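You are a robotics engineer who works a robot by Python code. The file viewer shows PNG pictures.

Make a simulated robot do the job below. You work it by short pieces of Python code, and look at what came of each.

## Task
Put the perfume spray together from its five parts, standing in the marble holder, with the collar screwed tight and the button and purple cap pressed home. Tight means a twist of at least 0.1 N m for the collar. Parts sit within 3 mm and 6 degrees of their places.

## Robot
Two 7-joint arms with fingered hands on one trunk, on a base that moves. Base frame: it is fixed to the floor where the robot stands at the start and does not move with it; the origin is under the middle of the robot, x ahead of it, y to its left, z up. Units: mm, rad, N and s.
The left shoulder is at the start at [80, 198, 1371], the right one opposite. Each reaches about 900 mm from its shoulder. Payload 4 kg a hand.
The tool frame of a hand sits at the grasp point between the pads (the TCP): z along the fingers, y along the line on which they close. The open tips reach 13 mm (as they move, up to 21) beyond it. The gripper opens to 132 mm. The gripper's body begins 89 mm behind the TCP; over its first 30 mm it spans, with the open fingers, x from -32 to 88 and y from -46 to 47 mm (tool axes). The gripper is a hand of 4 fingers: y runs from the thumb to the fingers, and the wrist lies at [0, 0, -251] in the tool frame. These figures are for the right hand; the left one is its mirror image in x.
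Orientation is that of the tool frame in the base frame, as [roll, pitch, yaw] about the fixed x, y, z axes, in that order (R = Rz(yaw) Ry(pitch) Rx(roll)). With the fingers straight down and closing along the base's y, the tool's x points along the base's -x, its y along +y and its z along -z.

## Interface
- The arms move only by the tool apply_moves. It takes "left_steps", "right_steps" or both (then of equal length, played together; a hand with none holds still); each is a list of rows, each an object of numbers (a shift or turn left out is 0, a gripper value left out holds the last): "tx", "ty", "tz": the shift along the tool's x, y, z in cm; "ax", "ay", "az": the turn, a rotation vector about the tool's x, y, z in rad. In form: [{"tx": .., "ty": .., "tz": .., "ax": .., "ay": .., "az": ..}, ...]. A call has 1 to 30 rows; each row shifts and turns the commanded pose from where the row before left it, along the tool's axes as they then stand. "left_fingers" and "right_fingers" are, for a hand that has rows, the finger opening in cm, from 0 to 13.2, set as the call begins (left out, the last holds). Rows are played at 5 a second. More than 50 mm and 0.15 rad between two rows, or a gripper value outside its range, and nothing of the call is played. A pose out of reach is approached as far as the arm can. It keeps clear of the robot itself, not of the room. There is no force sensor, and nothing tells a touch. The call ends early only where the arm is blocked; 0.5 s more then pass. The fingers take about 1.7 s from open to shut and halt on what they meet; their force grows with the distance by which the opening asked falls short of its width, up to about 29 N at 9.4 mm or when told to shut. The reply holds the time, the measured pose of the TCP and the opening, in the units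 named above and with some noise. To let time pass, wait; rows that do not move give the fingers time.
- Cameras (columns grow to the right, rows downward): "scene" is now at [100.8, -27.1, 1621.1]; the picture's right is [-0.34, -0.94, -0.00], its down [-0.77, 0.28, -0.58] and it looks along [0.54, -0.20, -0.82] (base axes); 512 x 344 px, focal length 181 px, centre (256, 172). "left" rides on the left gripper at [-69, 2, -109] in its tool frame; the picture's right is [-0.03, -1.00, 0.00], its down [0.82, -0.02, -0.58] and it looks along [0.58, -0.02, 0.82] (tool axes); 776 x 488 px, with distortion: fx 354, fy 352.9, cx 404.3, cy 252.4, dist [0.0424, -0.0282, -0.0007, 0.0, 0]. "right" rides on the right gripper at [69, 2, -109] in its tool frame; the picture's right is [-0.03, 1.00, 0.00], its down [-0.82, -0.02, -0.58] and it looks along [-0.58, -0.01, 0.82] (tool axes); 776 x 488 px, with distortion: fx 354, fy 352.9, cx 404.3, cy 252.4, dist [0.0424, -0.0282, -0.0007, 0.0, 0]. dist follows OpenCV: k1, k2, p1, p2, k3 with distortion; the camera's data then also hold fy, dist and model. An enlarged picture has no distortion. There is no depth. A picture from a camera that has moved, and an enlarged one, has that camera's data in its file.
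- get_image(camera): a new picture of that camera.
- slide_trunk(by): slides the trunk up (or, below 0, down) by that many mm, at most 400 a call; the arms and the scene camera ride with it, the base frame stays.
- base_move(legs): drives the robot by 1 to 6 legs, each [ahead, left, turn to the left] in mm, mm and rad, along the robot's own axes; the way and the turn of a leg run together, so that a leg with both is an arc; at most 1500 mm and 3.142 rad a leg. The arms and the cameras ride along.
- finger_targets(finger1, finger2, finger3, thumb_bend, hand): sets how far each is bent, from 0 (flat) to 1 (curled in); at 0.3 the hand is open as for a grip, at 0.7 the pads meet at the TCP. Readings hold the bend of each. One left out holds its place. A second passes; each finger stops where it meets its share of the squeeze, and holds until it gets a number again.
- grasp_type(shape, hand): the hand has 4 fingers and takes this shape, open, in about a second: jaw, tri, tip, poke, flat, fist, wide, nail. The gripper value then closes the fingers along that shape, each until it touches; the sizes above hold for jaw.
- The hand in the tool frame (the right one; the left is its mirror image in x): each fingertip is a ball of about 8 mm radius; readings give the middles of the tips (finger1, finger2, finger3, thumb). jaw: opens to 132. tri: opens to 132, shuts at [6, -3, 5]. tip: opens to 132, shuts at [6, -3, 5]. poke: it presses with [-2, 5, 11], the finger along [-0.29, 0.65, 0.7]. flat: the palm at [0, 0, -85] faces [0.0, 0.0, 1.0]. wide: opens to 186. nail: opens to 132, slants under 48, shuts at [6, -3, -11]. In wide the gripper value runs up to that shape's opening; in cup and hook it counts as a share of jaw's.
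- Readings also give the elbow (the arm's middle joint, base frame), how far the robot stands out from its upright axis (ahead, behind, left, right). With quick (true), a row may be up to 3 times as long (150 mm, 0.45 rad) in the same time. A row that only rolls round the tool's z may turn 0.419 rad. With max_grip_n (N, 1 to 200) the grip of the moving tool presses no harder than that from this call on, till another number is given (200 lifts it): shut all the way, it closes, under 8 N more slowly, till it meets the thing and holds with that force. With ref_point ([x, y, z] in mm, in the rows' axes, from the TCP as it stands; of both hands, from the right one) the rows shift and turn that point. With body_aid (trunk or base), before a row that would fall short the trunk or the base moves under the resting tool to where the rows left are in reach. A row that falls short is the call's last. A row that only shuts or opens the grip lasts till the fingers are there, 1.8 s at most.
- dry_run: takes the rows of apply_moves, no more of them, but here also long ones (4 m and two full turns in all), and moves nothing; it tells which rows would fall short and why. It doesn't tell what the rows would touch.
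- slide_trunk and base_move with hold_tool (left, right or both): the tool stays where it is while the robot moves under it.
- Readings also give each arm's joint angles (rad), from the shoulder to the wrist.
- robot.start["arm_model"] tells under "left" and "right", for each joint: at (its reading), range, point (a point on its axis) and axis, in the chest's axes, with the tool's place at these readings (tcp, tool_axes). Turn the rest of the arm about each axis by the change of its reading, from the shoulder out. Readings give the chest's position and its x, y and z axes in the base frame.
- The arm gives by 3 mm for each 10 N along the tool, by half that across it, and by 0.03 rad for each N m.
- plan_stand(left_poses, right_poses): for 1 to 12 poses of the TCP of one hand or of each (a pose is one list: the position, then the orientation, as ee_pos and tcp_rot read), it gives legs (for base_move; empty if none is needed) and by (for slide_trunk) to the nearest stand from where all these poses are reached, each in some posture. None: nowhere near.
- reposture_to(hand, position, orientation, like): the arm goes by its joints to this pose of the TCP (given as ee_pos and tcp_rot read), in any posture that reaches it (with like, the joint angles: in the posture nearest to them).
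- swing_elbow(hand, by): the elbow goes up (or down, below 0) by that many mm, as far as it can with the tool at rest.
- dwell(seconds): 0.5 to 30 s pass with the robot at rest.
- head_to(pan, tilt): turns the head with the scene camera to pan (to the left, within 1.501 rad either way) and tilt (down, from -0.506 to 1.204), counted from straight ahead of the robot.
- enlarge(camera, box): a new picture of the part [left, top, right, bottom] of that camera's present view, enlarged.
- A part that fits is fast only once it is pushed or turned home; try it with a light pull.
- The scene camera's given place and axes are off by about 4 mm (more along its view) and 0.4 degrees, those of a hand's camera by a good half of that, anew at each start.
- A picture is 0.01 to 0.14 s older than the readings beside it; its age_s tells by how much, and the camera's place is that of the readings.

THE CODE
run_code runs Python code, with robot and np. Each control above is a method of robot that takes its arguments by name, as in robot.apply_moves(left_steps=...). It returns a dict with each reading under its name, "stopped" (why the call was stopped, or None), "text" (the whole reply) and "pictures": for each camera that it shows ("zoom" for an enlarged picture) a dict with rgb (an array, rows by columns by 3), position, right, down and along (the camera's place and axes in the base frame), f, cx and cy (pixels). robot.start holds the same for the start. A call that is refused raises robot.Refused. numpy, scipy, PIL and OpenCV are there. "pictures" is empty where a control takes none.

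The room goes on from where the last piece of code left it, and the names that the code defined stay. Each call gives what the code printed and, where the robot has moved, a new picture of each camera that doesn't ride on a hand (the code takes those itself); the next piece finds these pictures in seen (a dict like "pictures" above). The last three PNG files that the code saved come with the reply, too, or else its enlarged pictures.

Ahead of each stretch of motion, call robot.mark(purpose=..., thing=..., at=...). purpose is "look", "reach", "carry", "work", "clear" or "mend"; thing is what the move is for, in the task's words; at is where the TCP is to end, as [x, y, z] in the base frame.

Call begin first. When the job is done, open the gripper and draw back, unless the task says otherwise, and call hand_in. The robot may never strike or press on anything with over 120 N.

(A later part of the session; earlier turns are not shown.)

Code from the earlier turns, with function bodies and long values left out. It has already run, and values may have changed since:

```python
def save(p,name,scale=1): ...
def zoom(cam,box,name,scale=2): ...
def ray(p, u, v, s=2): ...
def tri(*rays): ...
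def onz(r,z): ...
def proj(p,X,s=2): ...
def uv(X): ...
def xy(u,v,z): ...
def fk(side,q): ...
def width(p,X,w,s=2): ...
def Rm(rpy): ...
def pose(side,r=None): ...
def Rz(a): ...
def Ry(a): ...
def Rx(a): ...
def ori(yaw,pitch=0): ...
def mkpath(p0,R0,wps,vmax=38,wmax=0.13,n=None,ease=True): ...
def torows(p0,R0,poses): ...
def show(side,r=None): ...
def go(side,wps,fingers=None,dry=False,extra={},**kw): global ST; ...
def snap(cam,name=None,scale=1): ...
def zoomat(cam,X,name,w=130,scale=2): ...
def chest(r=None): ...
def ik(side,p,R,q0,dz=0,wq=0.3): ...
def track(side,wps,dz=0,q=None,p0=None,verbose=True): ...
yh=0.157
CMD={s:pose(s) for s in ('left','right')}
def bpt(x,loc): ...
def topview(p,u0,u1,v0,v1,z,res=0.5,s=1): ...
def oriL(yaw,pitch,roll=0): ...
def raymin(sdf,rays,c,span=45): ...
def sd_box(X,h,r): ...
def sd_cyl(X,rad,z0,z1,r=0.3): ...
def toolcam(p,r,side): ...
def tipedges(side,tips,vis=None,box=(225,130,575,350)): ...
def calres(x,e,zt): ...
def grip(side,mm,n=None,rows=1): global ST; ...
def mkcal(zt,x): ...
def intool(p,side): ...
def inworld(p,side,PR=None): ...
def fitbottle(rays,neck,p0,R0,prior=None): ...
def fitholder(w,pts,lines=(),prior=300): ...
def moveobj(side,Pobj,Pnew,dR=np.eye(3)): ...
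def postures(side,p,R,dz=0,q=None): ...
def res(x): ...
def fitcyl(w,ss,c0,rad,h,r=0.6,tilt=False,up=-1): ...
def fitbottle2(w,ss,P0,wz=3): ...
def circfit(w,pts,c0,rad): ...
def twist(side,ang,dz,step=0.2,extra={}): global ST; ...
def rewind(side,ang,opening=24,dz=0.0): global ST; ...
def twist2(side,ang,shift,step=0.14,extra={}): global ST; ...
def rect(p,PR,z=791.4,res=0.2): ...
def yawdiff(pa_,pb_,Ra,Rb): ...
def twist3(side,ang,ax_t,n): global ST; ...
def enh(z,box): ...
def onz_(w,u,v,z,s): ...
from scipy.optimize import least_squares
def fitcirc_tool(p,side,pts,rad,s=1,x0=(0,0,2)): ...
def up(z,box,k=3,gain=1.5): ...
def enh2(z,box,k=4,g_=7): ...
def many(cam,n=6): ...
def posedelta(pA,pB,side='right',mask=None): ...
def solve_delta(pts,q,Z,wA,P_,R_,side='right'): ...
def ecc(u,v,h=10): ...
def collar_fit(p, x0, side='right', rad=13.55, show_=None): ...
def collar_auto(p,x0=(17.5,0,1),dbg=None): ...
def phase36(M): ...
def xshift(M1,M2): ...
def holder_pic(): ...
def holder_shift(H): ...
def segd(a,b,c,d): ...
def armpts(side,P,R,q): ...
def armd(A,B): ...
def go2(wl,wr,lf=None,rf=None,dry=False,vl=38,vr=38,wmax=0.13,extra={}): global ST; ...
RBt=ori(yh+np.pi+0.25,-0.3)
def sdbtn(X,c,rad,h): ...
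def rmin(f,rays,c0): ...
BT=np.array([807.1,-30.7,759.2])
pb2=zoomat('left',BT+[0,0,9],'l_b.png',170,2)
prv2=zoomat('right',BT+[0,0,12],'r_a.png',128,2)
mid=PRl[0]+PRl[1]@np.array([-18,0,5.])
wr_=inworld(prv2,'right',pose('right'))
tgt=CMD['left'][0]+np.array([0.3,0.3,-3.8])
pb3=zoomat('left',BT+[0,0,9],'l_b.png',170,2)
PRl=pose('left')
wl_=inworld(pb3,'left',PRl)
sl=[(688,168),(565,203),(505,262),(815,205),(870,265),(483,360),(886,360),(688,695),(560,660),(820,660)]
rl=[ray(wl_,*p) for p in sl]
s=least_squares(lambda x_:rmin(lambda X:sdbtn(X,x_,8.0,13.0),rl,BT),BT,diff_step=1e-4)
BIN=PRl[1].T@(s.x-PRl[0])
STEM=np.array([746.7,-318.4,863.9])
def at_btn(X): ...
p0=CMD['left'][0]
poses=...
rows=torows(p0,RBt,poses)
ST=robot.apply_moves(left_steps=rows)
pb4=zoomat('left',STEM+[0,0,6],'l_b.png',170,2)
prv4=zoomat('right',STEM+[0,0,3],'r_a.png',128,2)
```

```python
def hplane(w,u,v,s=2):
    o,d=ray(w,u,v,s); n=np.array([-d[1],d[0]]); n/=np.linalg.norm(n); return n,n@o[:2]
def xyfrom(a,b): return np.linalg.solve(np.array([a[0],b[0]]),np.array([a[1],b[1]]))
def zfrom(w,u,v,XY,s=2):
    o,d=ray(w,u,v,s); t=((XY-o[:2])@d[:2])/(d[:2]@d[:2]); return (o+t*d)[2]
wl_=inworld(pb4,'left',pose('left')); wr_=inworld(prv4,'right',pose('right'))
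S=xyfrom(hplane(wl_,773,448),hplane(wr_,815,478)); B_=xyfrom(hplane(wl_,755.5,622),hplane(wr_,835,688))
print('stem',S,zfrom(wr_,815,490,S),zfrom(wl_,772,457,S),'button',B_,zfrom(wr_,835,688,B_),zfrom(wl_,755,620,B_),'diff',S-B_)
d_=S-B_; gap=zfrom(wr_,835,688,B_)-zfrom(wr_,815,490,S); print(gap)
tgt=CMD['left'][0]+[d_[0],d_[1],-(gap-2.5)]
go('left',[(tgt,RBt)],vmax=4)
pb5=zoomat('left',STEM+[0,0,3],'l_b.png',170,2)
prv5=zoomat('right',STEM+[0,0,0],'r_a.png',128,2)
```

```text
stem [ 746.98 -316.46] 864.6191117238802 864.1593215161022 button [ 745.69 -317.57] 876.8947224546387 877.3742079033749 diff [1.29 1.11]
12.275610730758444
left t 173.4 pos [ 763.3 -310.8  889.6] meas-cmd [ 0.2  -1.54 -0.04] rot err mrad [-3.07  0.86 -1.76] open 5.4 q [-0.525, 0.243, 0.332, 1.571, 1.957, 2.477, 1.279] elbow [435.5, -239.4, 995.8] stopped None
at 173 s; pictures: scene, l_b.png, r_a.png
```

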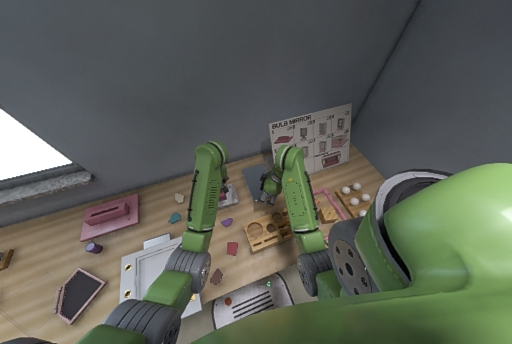

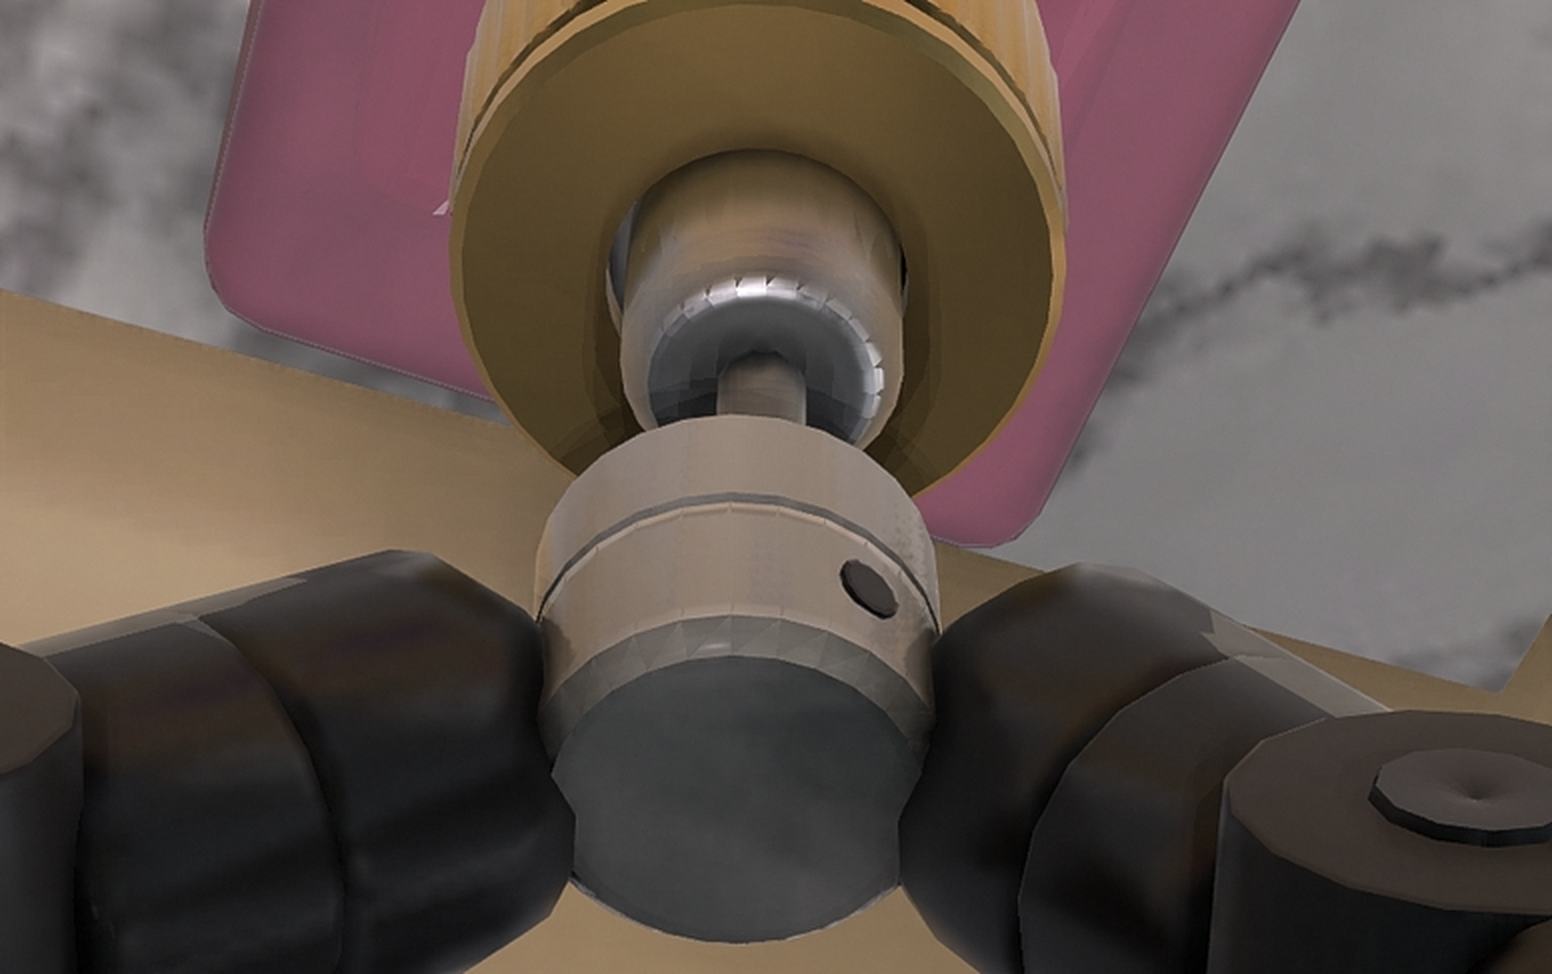

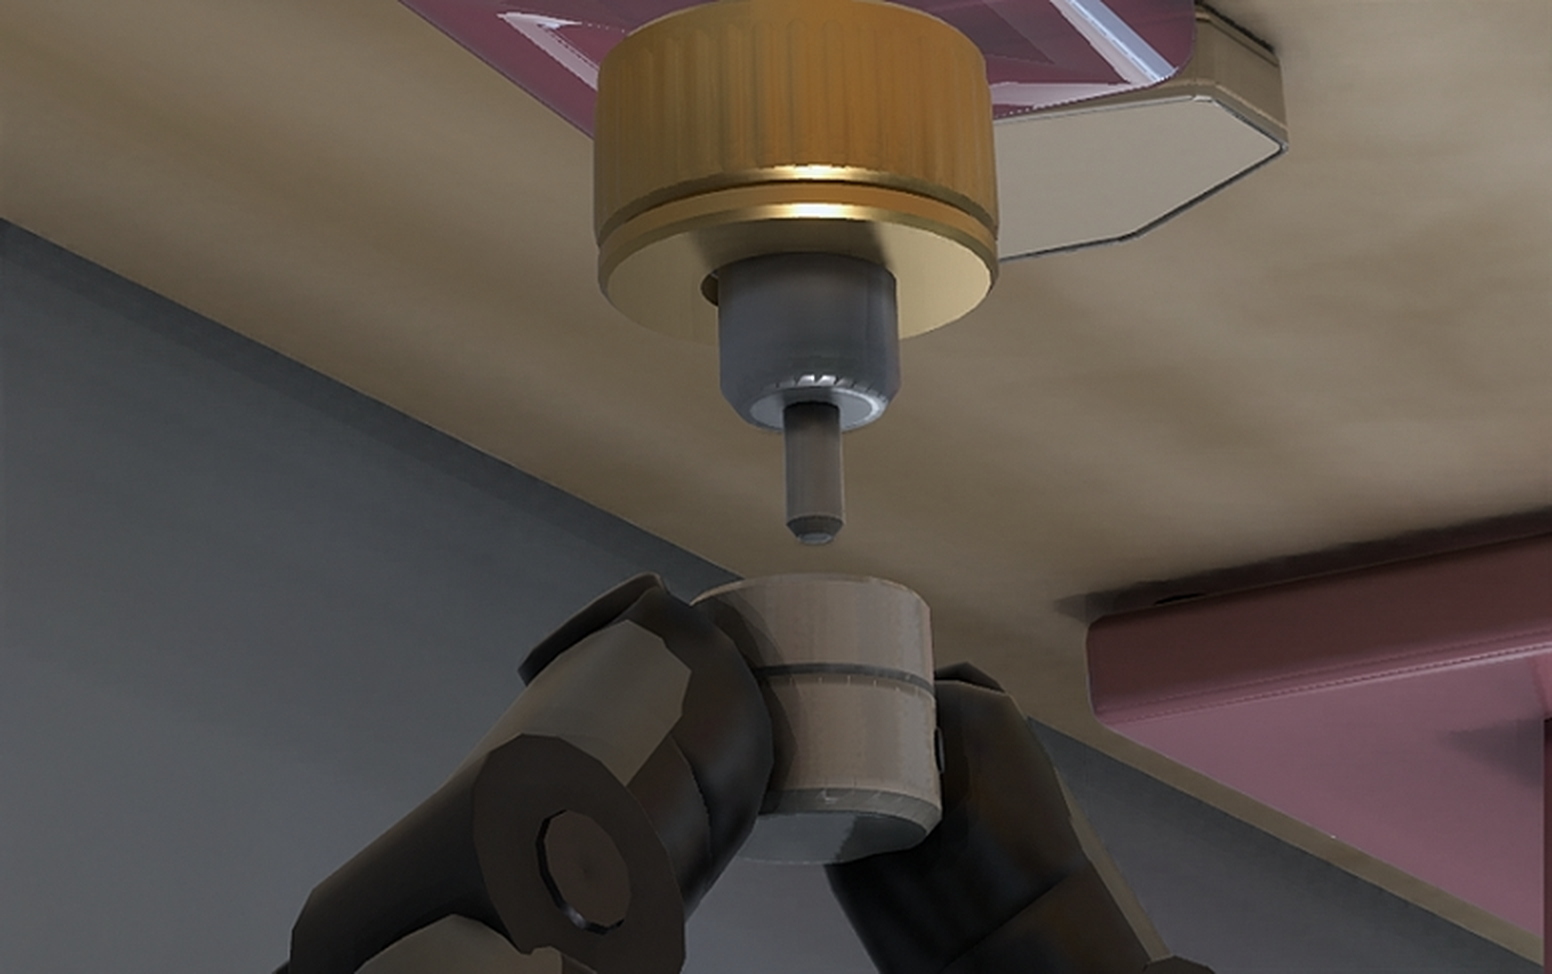

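```python
wl_=inworld(pb5,'left',pose('left')); wr_=inworld(prv5,'right',pose('right'))
S=xyfrom(hplane(wl_,761,400),hplane(wr_,815.5,525)); B_=xyfrom(hplane(wl_,735.5,575),hplane(wr_,808.5,603))
d_=S-B_; gap=zfrom(wr_,808.5,603,B_)-zfrom(wr_,816,538,S); print(S,B_,d_,gap)
tgt=CMD['left'][0]+[d_[0],d_[1],-(gap-0.8)]
go('left',[(tgt,RBt)],vmax=2)
pb6=zoomat('left',STEM+[0,0,3],'l_b.png',170,2)
prv6=zoomat('right',STEM+[0,0,0],'r_a.png',128,2)
```

```text
[ 746.21 -318.44] [ 746.58 -319.19] [-0.37  0.76] 4.094256042497136
left t 174.5 pos [ 764.9 -310.1  885.9] meas-cmd [ 2.17 -1.6  -0.44] rot err mrad [-3.07  0.86 -1.76] open 5.4 q [-0.525, 0.241, 0.321, 1.574, 1.969, 2.459, 1.293] elbow [435.5, -237.4, 993.5] stopped None
at 175 s; pictures: scene, l_b.png, r_a.png
```

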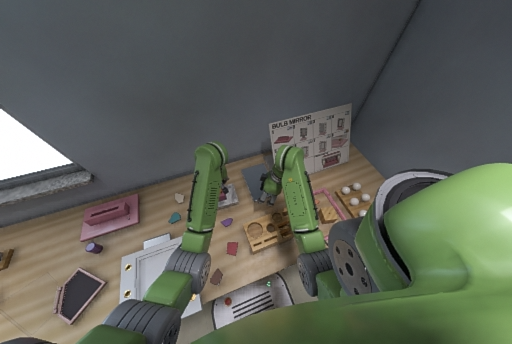

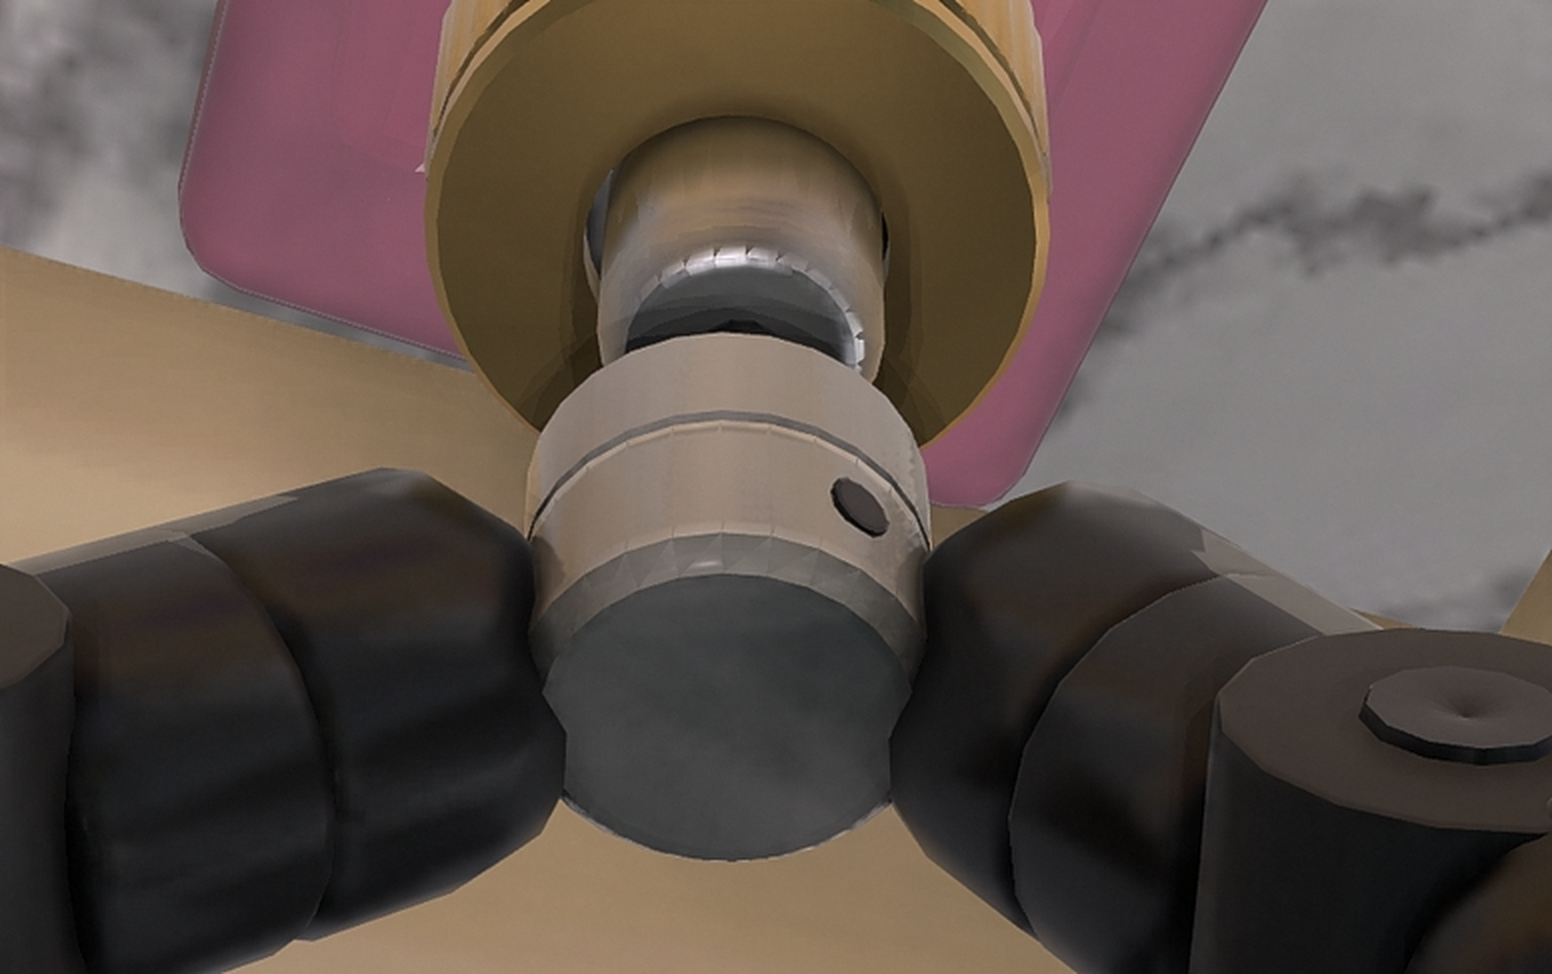

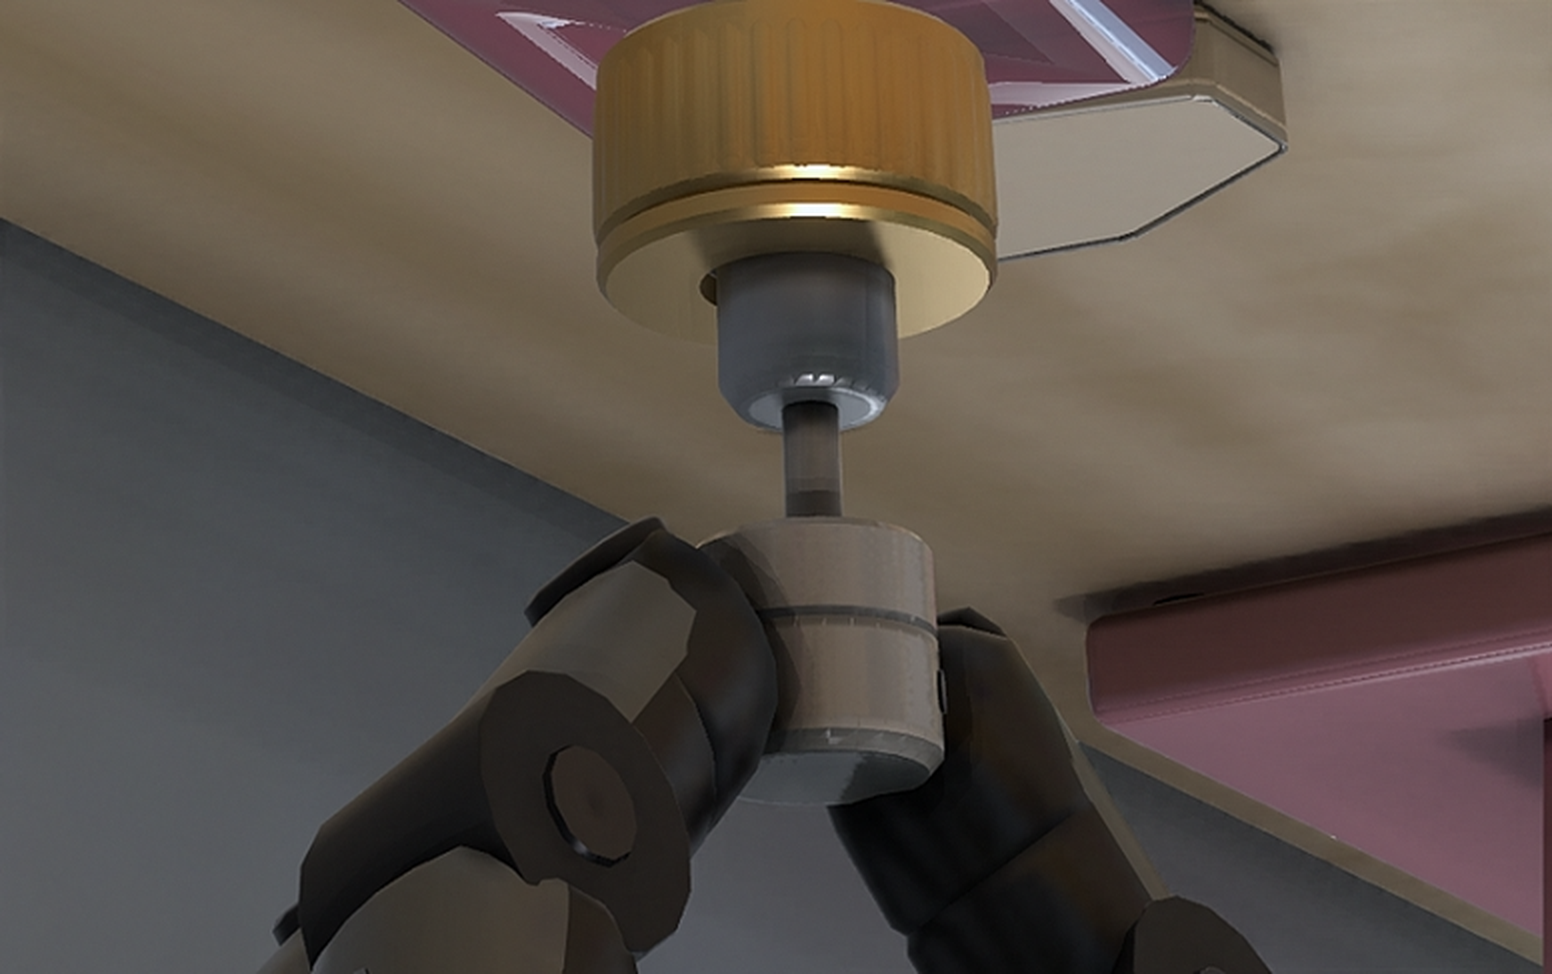

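```python
tgt=CMD['left'][0]+[-0.15,0.35,-5]
robot.mark(purpose='work',thing='white button',at=[float(t) for t in tgt+[0,0,-4]])
go('left',[(CMD['left'][0]+[-0.15,0.35,-1],RBt),(tgt,RBt)],vmax=1.7)
print(ST['left_fingertips'])
pb7=zoomat('left',STEM+[0,0,0],'l_b.png',170,2)
prv7=zoomat('right',STEM+[0,0,0],'r_a.png',128,2)
```

```text
left t 175.8 pos [ 764.1 -310.9  880.4] meas-cmd [ 1.52 -2.75 -0.94] rot err mrad [-3.07  0.86 -1.76] open 5.4 q [-0.525, 0.241, 0.309, 1.576, 1.986, 2.438, 1.312] elbow [433.9, -237.7, 994.7] stopped None
[[-18.0, 14.2, 5.0], [18.1, 3.9, 4.6], [17.9, -7.1, 5.2], [-17.5, -12.3, 4.9]]
at 176 s; pictures: scene, l_b.png, r_a.png
```

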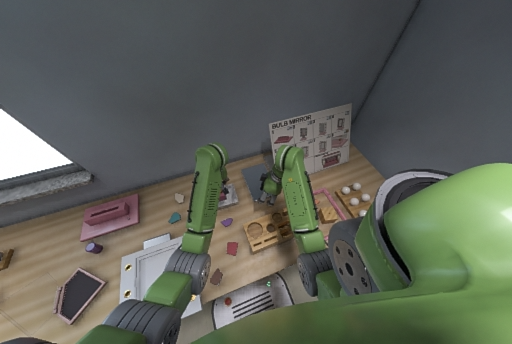

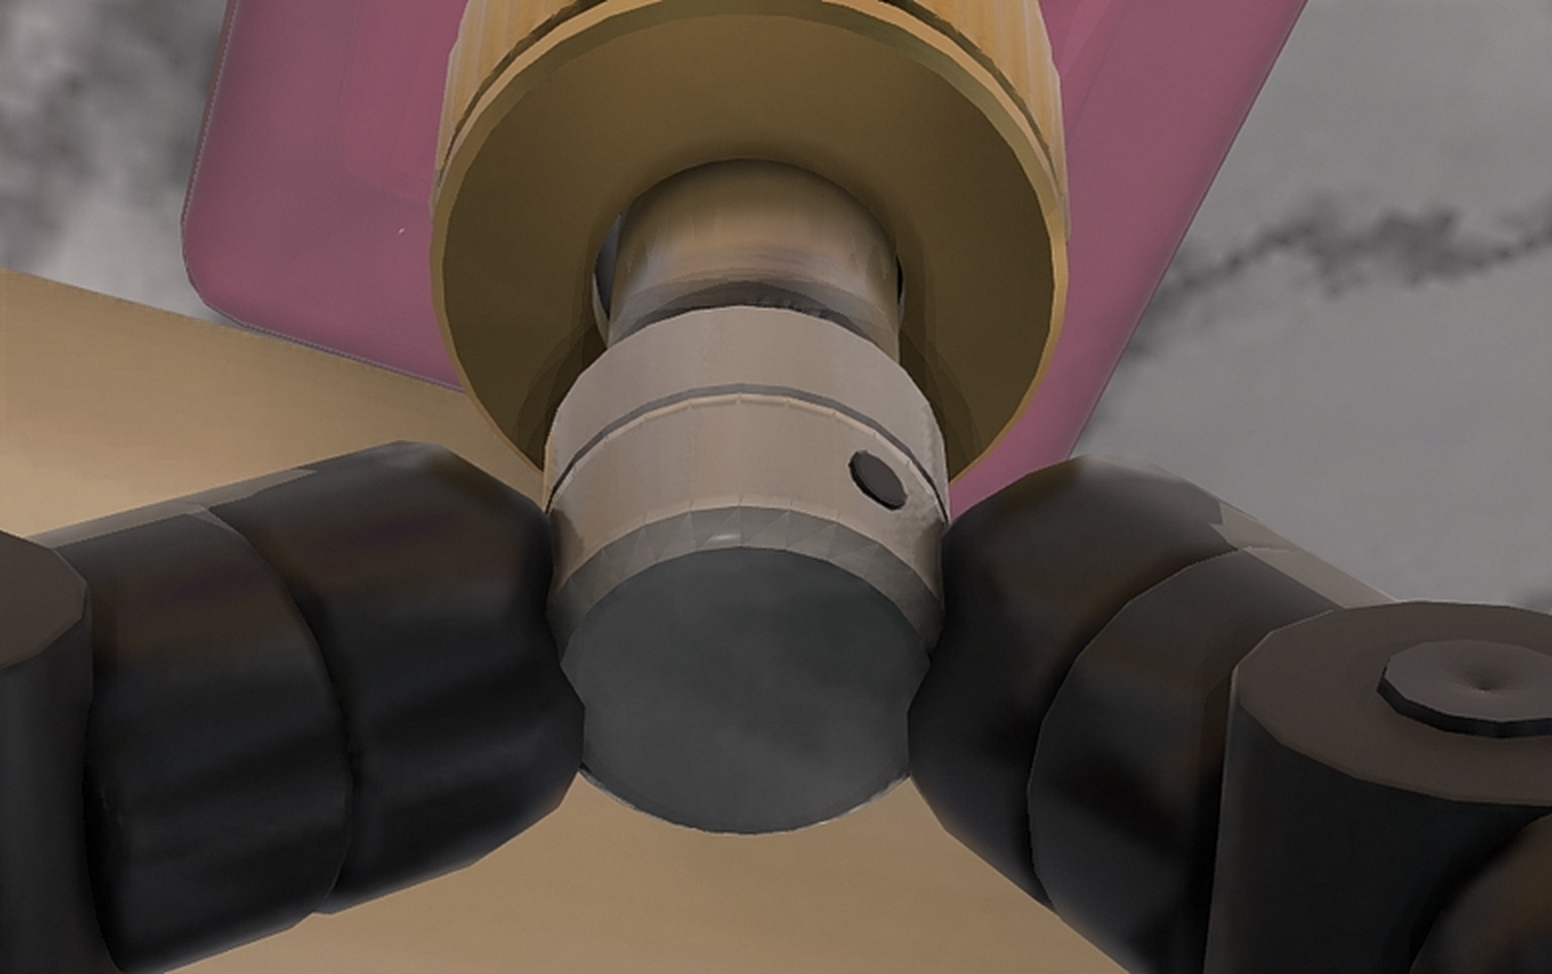

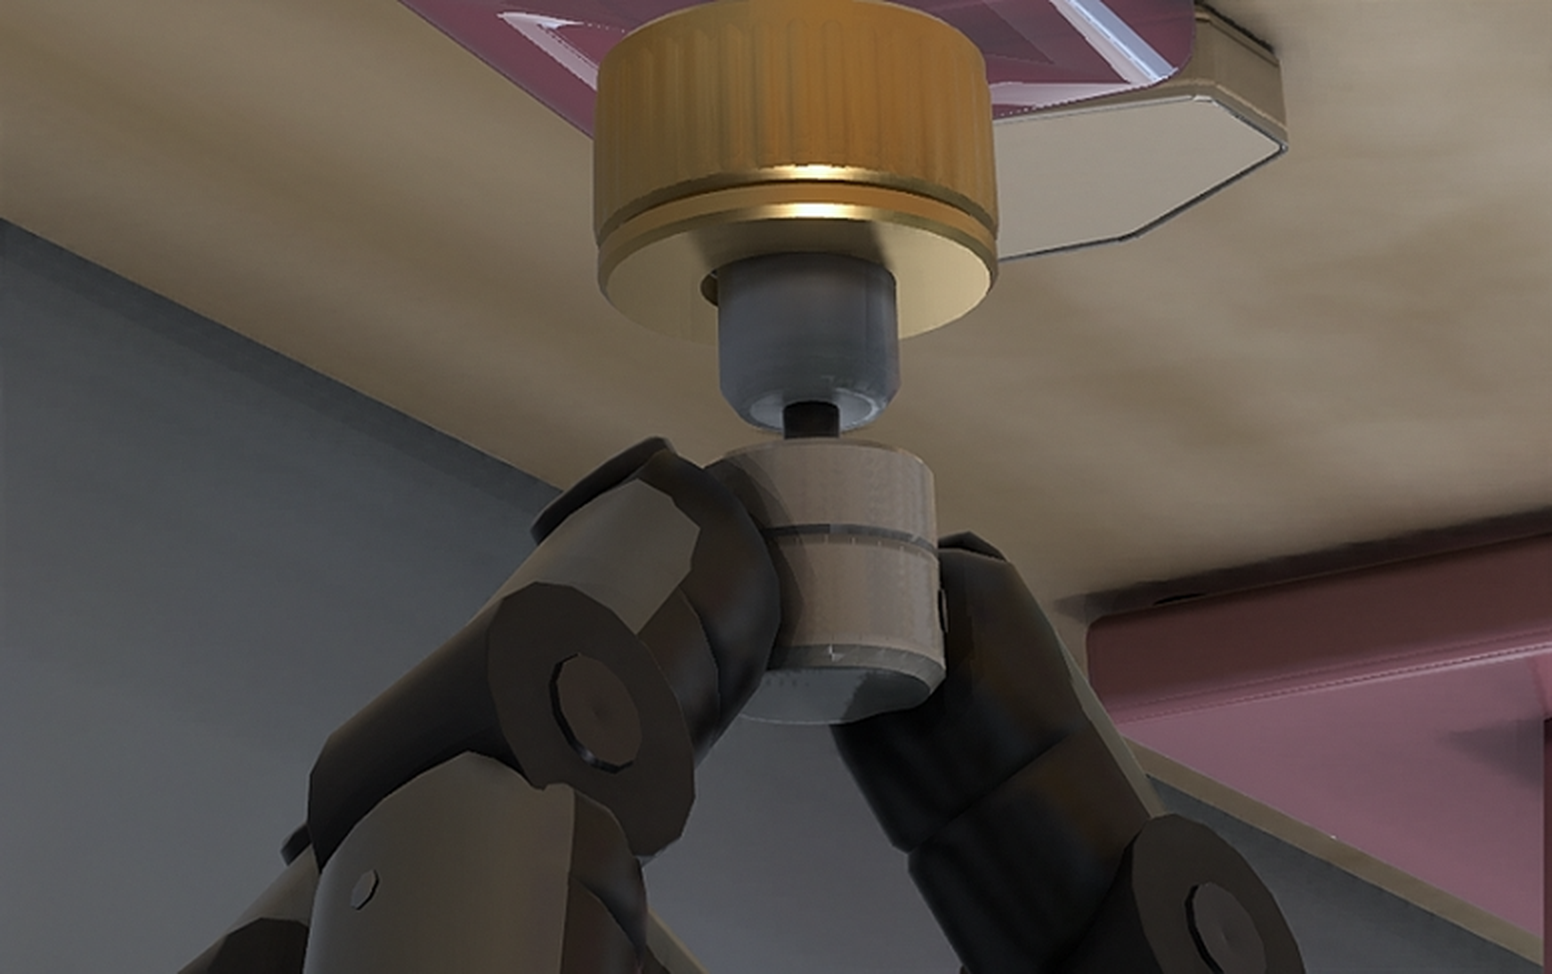

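```python
tgt=CMD['left'][0]+[0,0,-4.5]
go('left',[(tgt,RBt)],vmax=1.7)
print(ST['left_fingertips'])
pb8=zoomat('left',STEM+[0,0,0],'l_b.png',170,2)
prv8=zoomat('right',STEM+[0,0,0],'r_a.png',128,2)
```

```text
left t 177.1 pos [ 763.6 -310.2  878.7] meas-cmd [ 1.02 -2.05  1.86] rot err mrad [-3.94  0.48 -2.06] open 5.7 q [-0.524, 0.243, 0.298, 1.576, 2.002, 2.419, 1.326] elbow [433.3, -235.3, 992.5] stopped None
[[-18.0, 14.2, 5.0], [18.1, 3.9, 4.6], [17.9, -7.1, 5.2], [-17.5, -12.3, 4.9]]
at 177 s; pictures: scene, l_b.png, r_a.png
```

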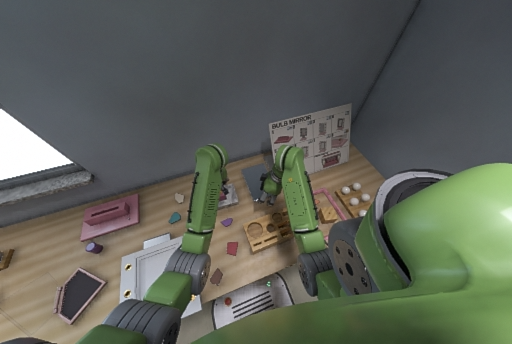

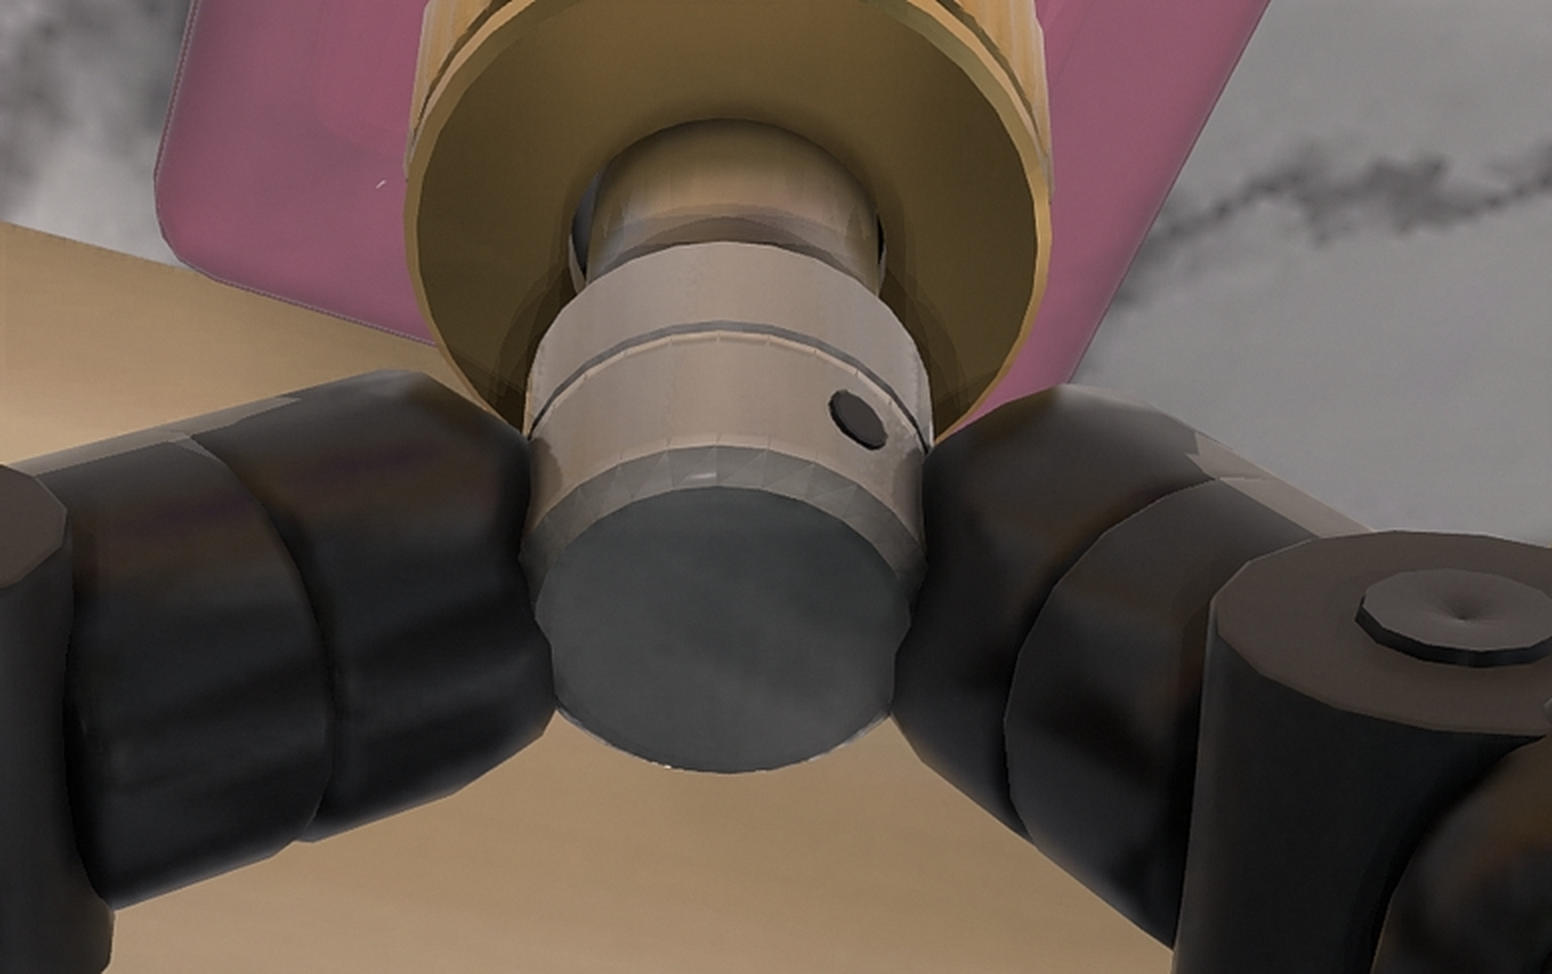

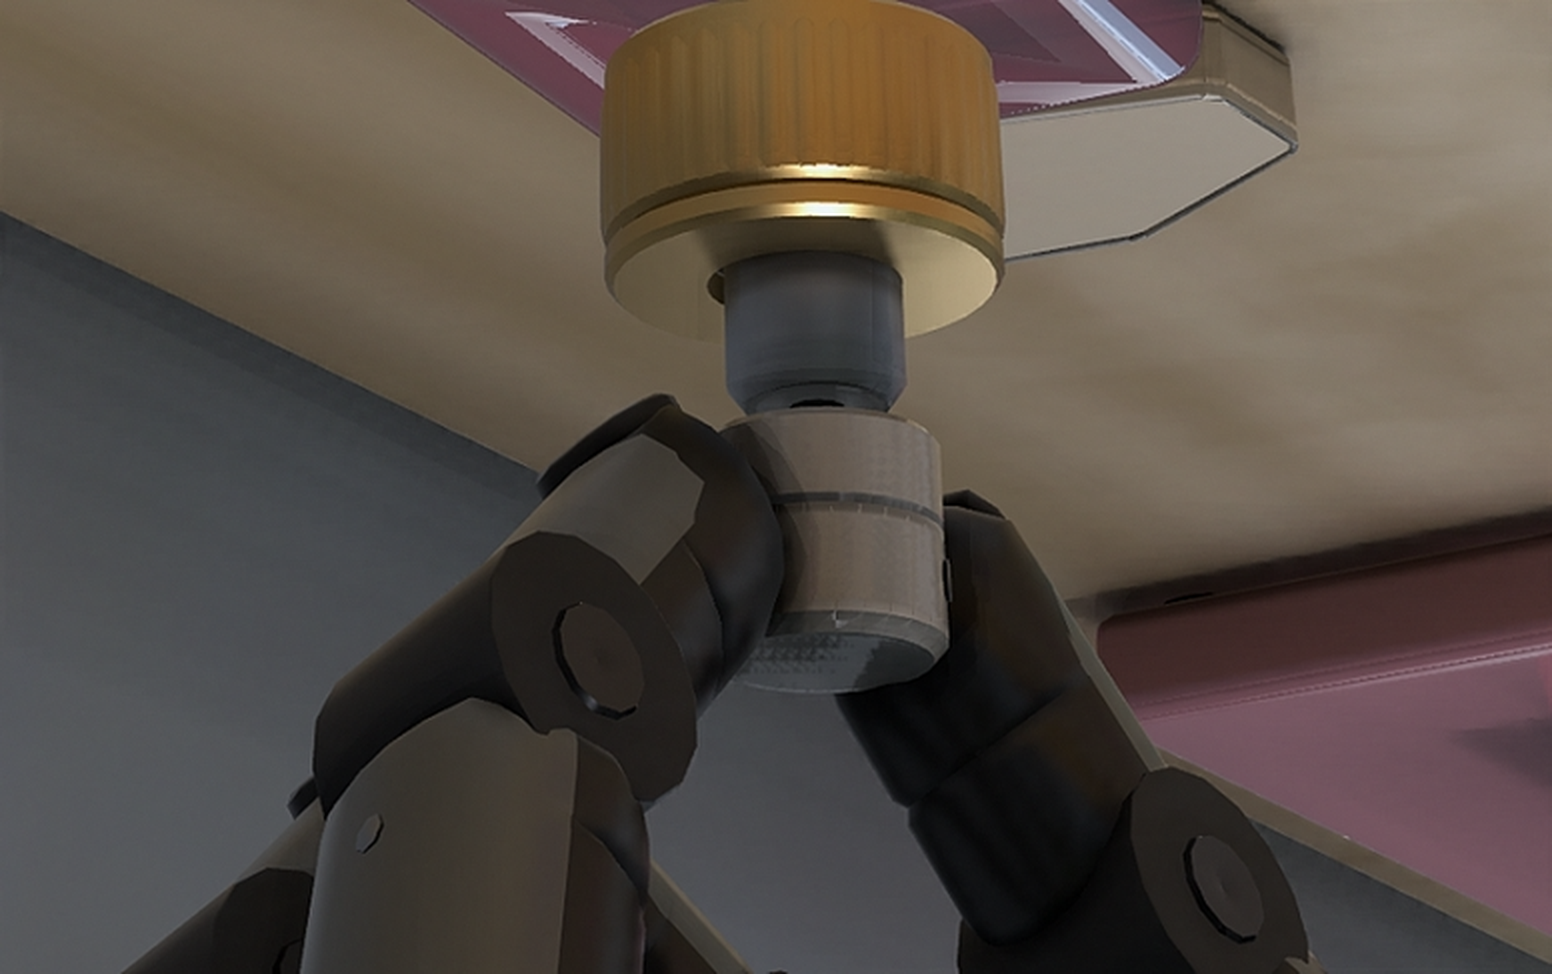

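```python
grip('left',0,24,rows=2)
tgt=CMD['left'][0]+[0,0,-4.0]
go('left',[(tgt,RBt)],vmax=1.5)
print(ST['left_fingertips'])
pb9=zoomat('left',STEM+[0,0,0],'l_b.png',170,2)
prv9=zoomat('right',STEM+[0,0,0],'r_a.png',128,2)
```

```text
left t 177.6 pos [ 763.9 -310.   878.2] meas-cmd [ 1.32 -1.85  1.36] rot err mrad [-3.94  0.48 -2.06] open 6.1 q [-0.524, 0.243, 0.298, 1.574, 2.002, 2.419, 1.326] elbow [433.3, -235.3, 992.5] stopped None
  tips [[-17.8, 13.0, 4.7], [17.3, 3.1, 4.4], [18.2, -6.2, 5.4], [-18.6, -10.8, 5.4]] bend [0.67, 0.72, 0.71, 0.67]
left t 178.7 pos [ 764.5 -310.1  877.4] meas-cmd [ 1.92 -1.95  4.56] rot err mrad [-4.03 -1.74 -1.36] open 6.3 q [-0.524, 0.243, 0.293, 1.576, 2.009, 2.41, 1.333] elbow [429.6, -236.5, 991.3] stopped None
[[-17.8, 13.0, 4.7], [17.3, 3.1, 4.4], [18.2, -6.2, 5.4], [-17.0, -11.1, 3.7]]
at 179 s; pictures: scene, l_b.png, r_a.png
```

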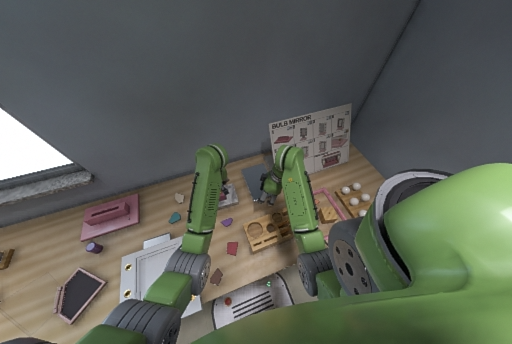

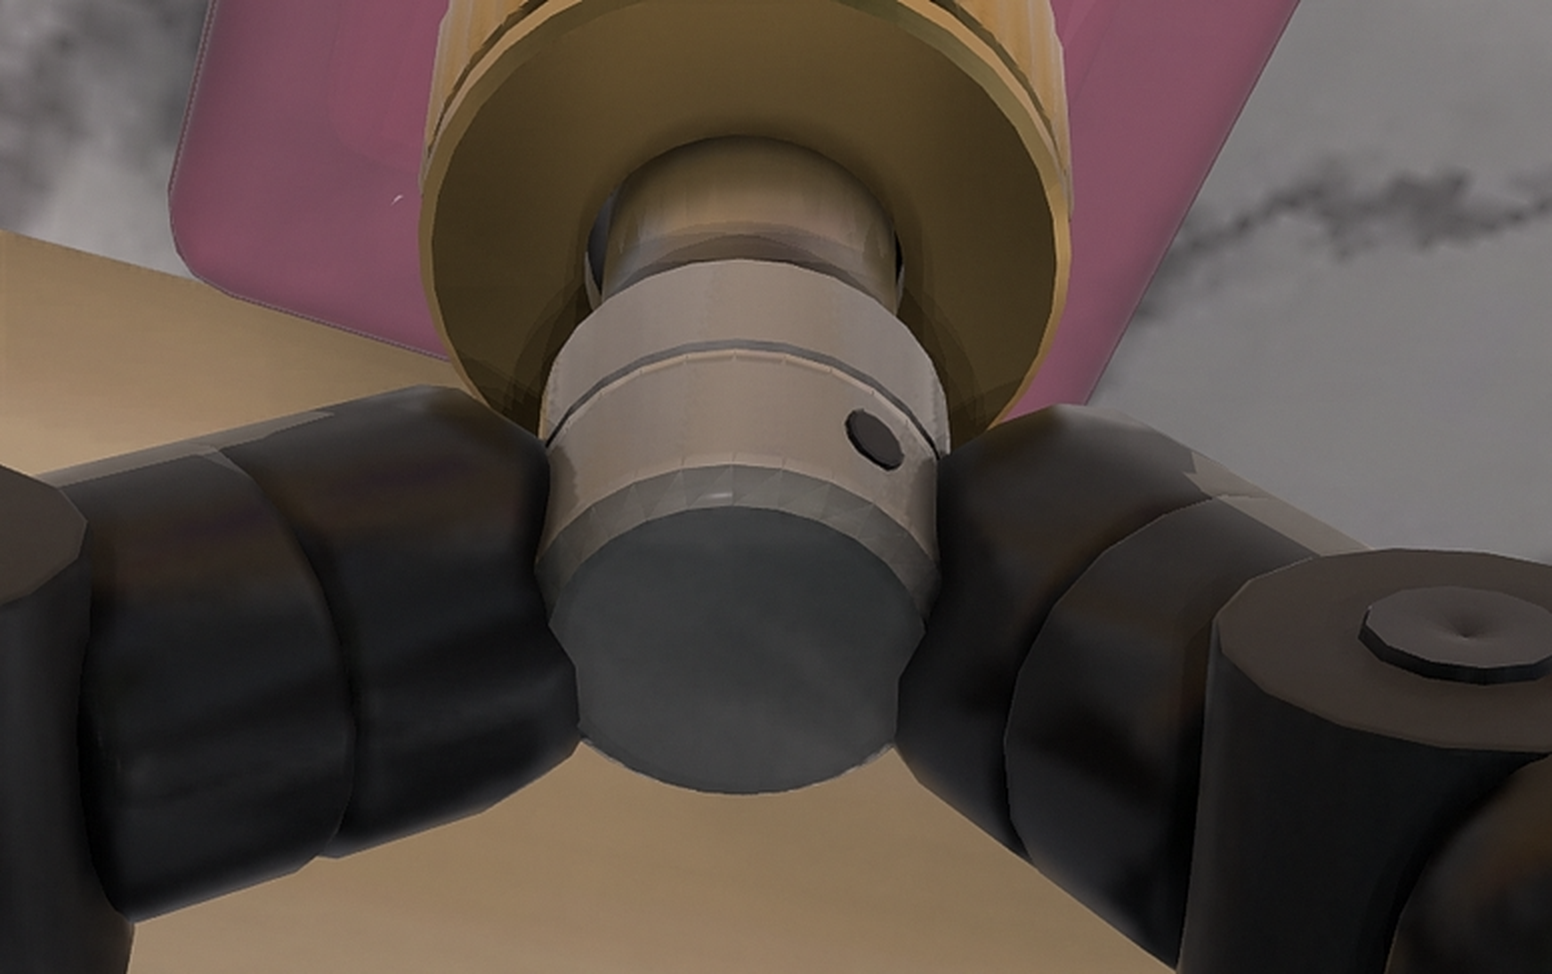

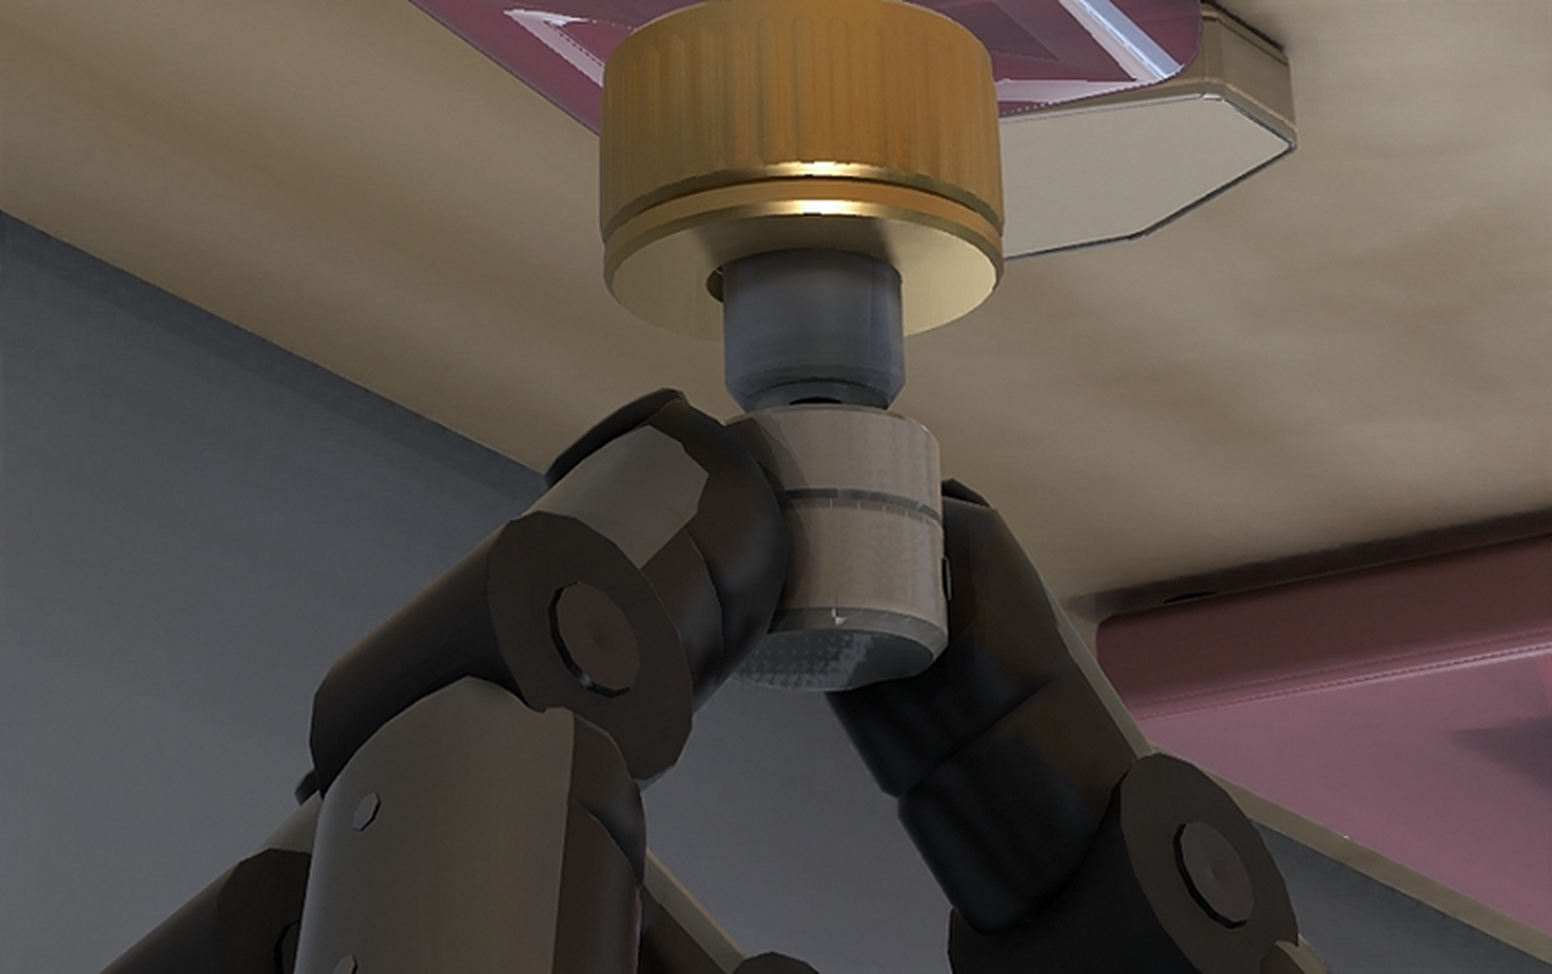

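```python
tgt=CMD['left'][0]+[0,0,7.5]
go('left',[(tgt,RBt)],vmax=2.5)
prv10=zoomat('right',STEM+[0,0,0],'r_a.png',128,2)
```

```text
left t 180.8 pos [ 762.9 -308.3  879.9] meas-cmd [ 0.32 -0.15 -0.44] rot err mrad [ 0.52  0.22 -1.82] open 6.4 q [-0.524, 0.236, 0.307, 1.581, 1.99, 2.433, 1.314] elbow [429.6, -236.5, 991.3] stopped None
at 181 s; pictures: scene, r_a.png
```

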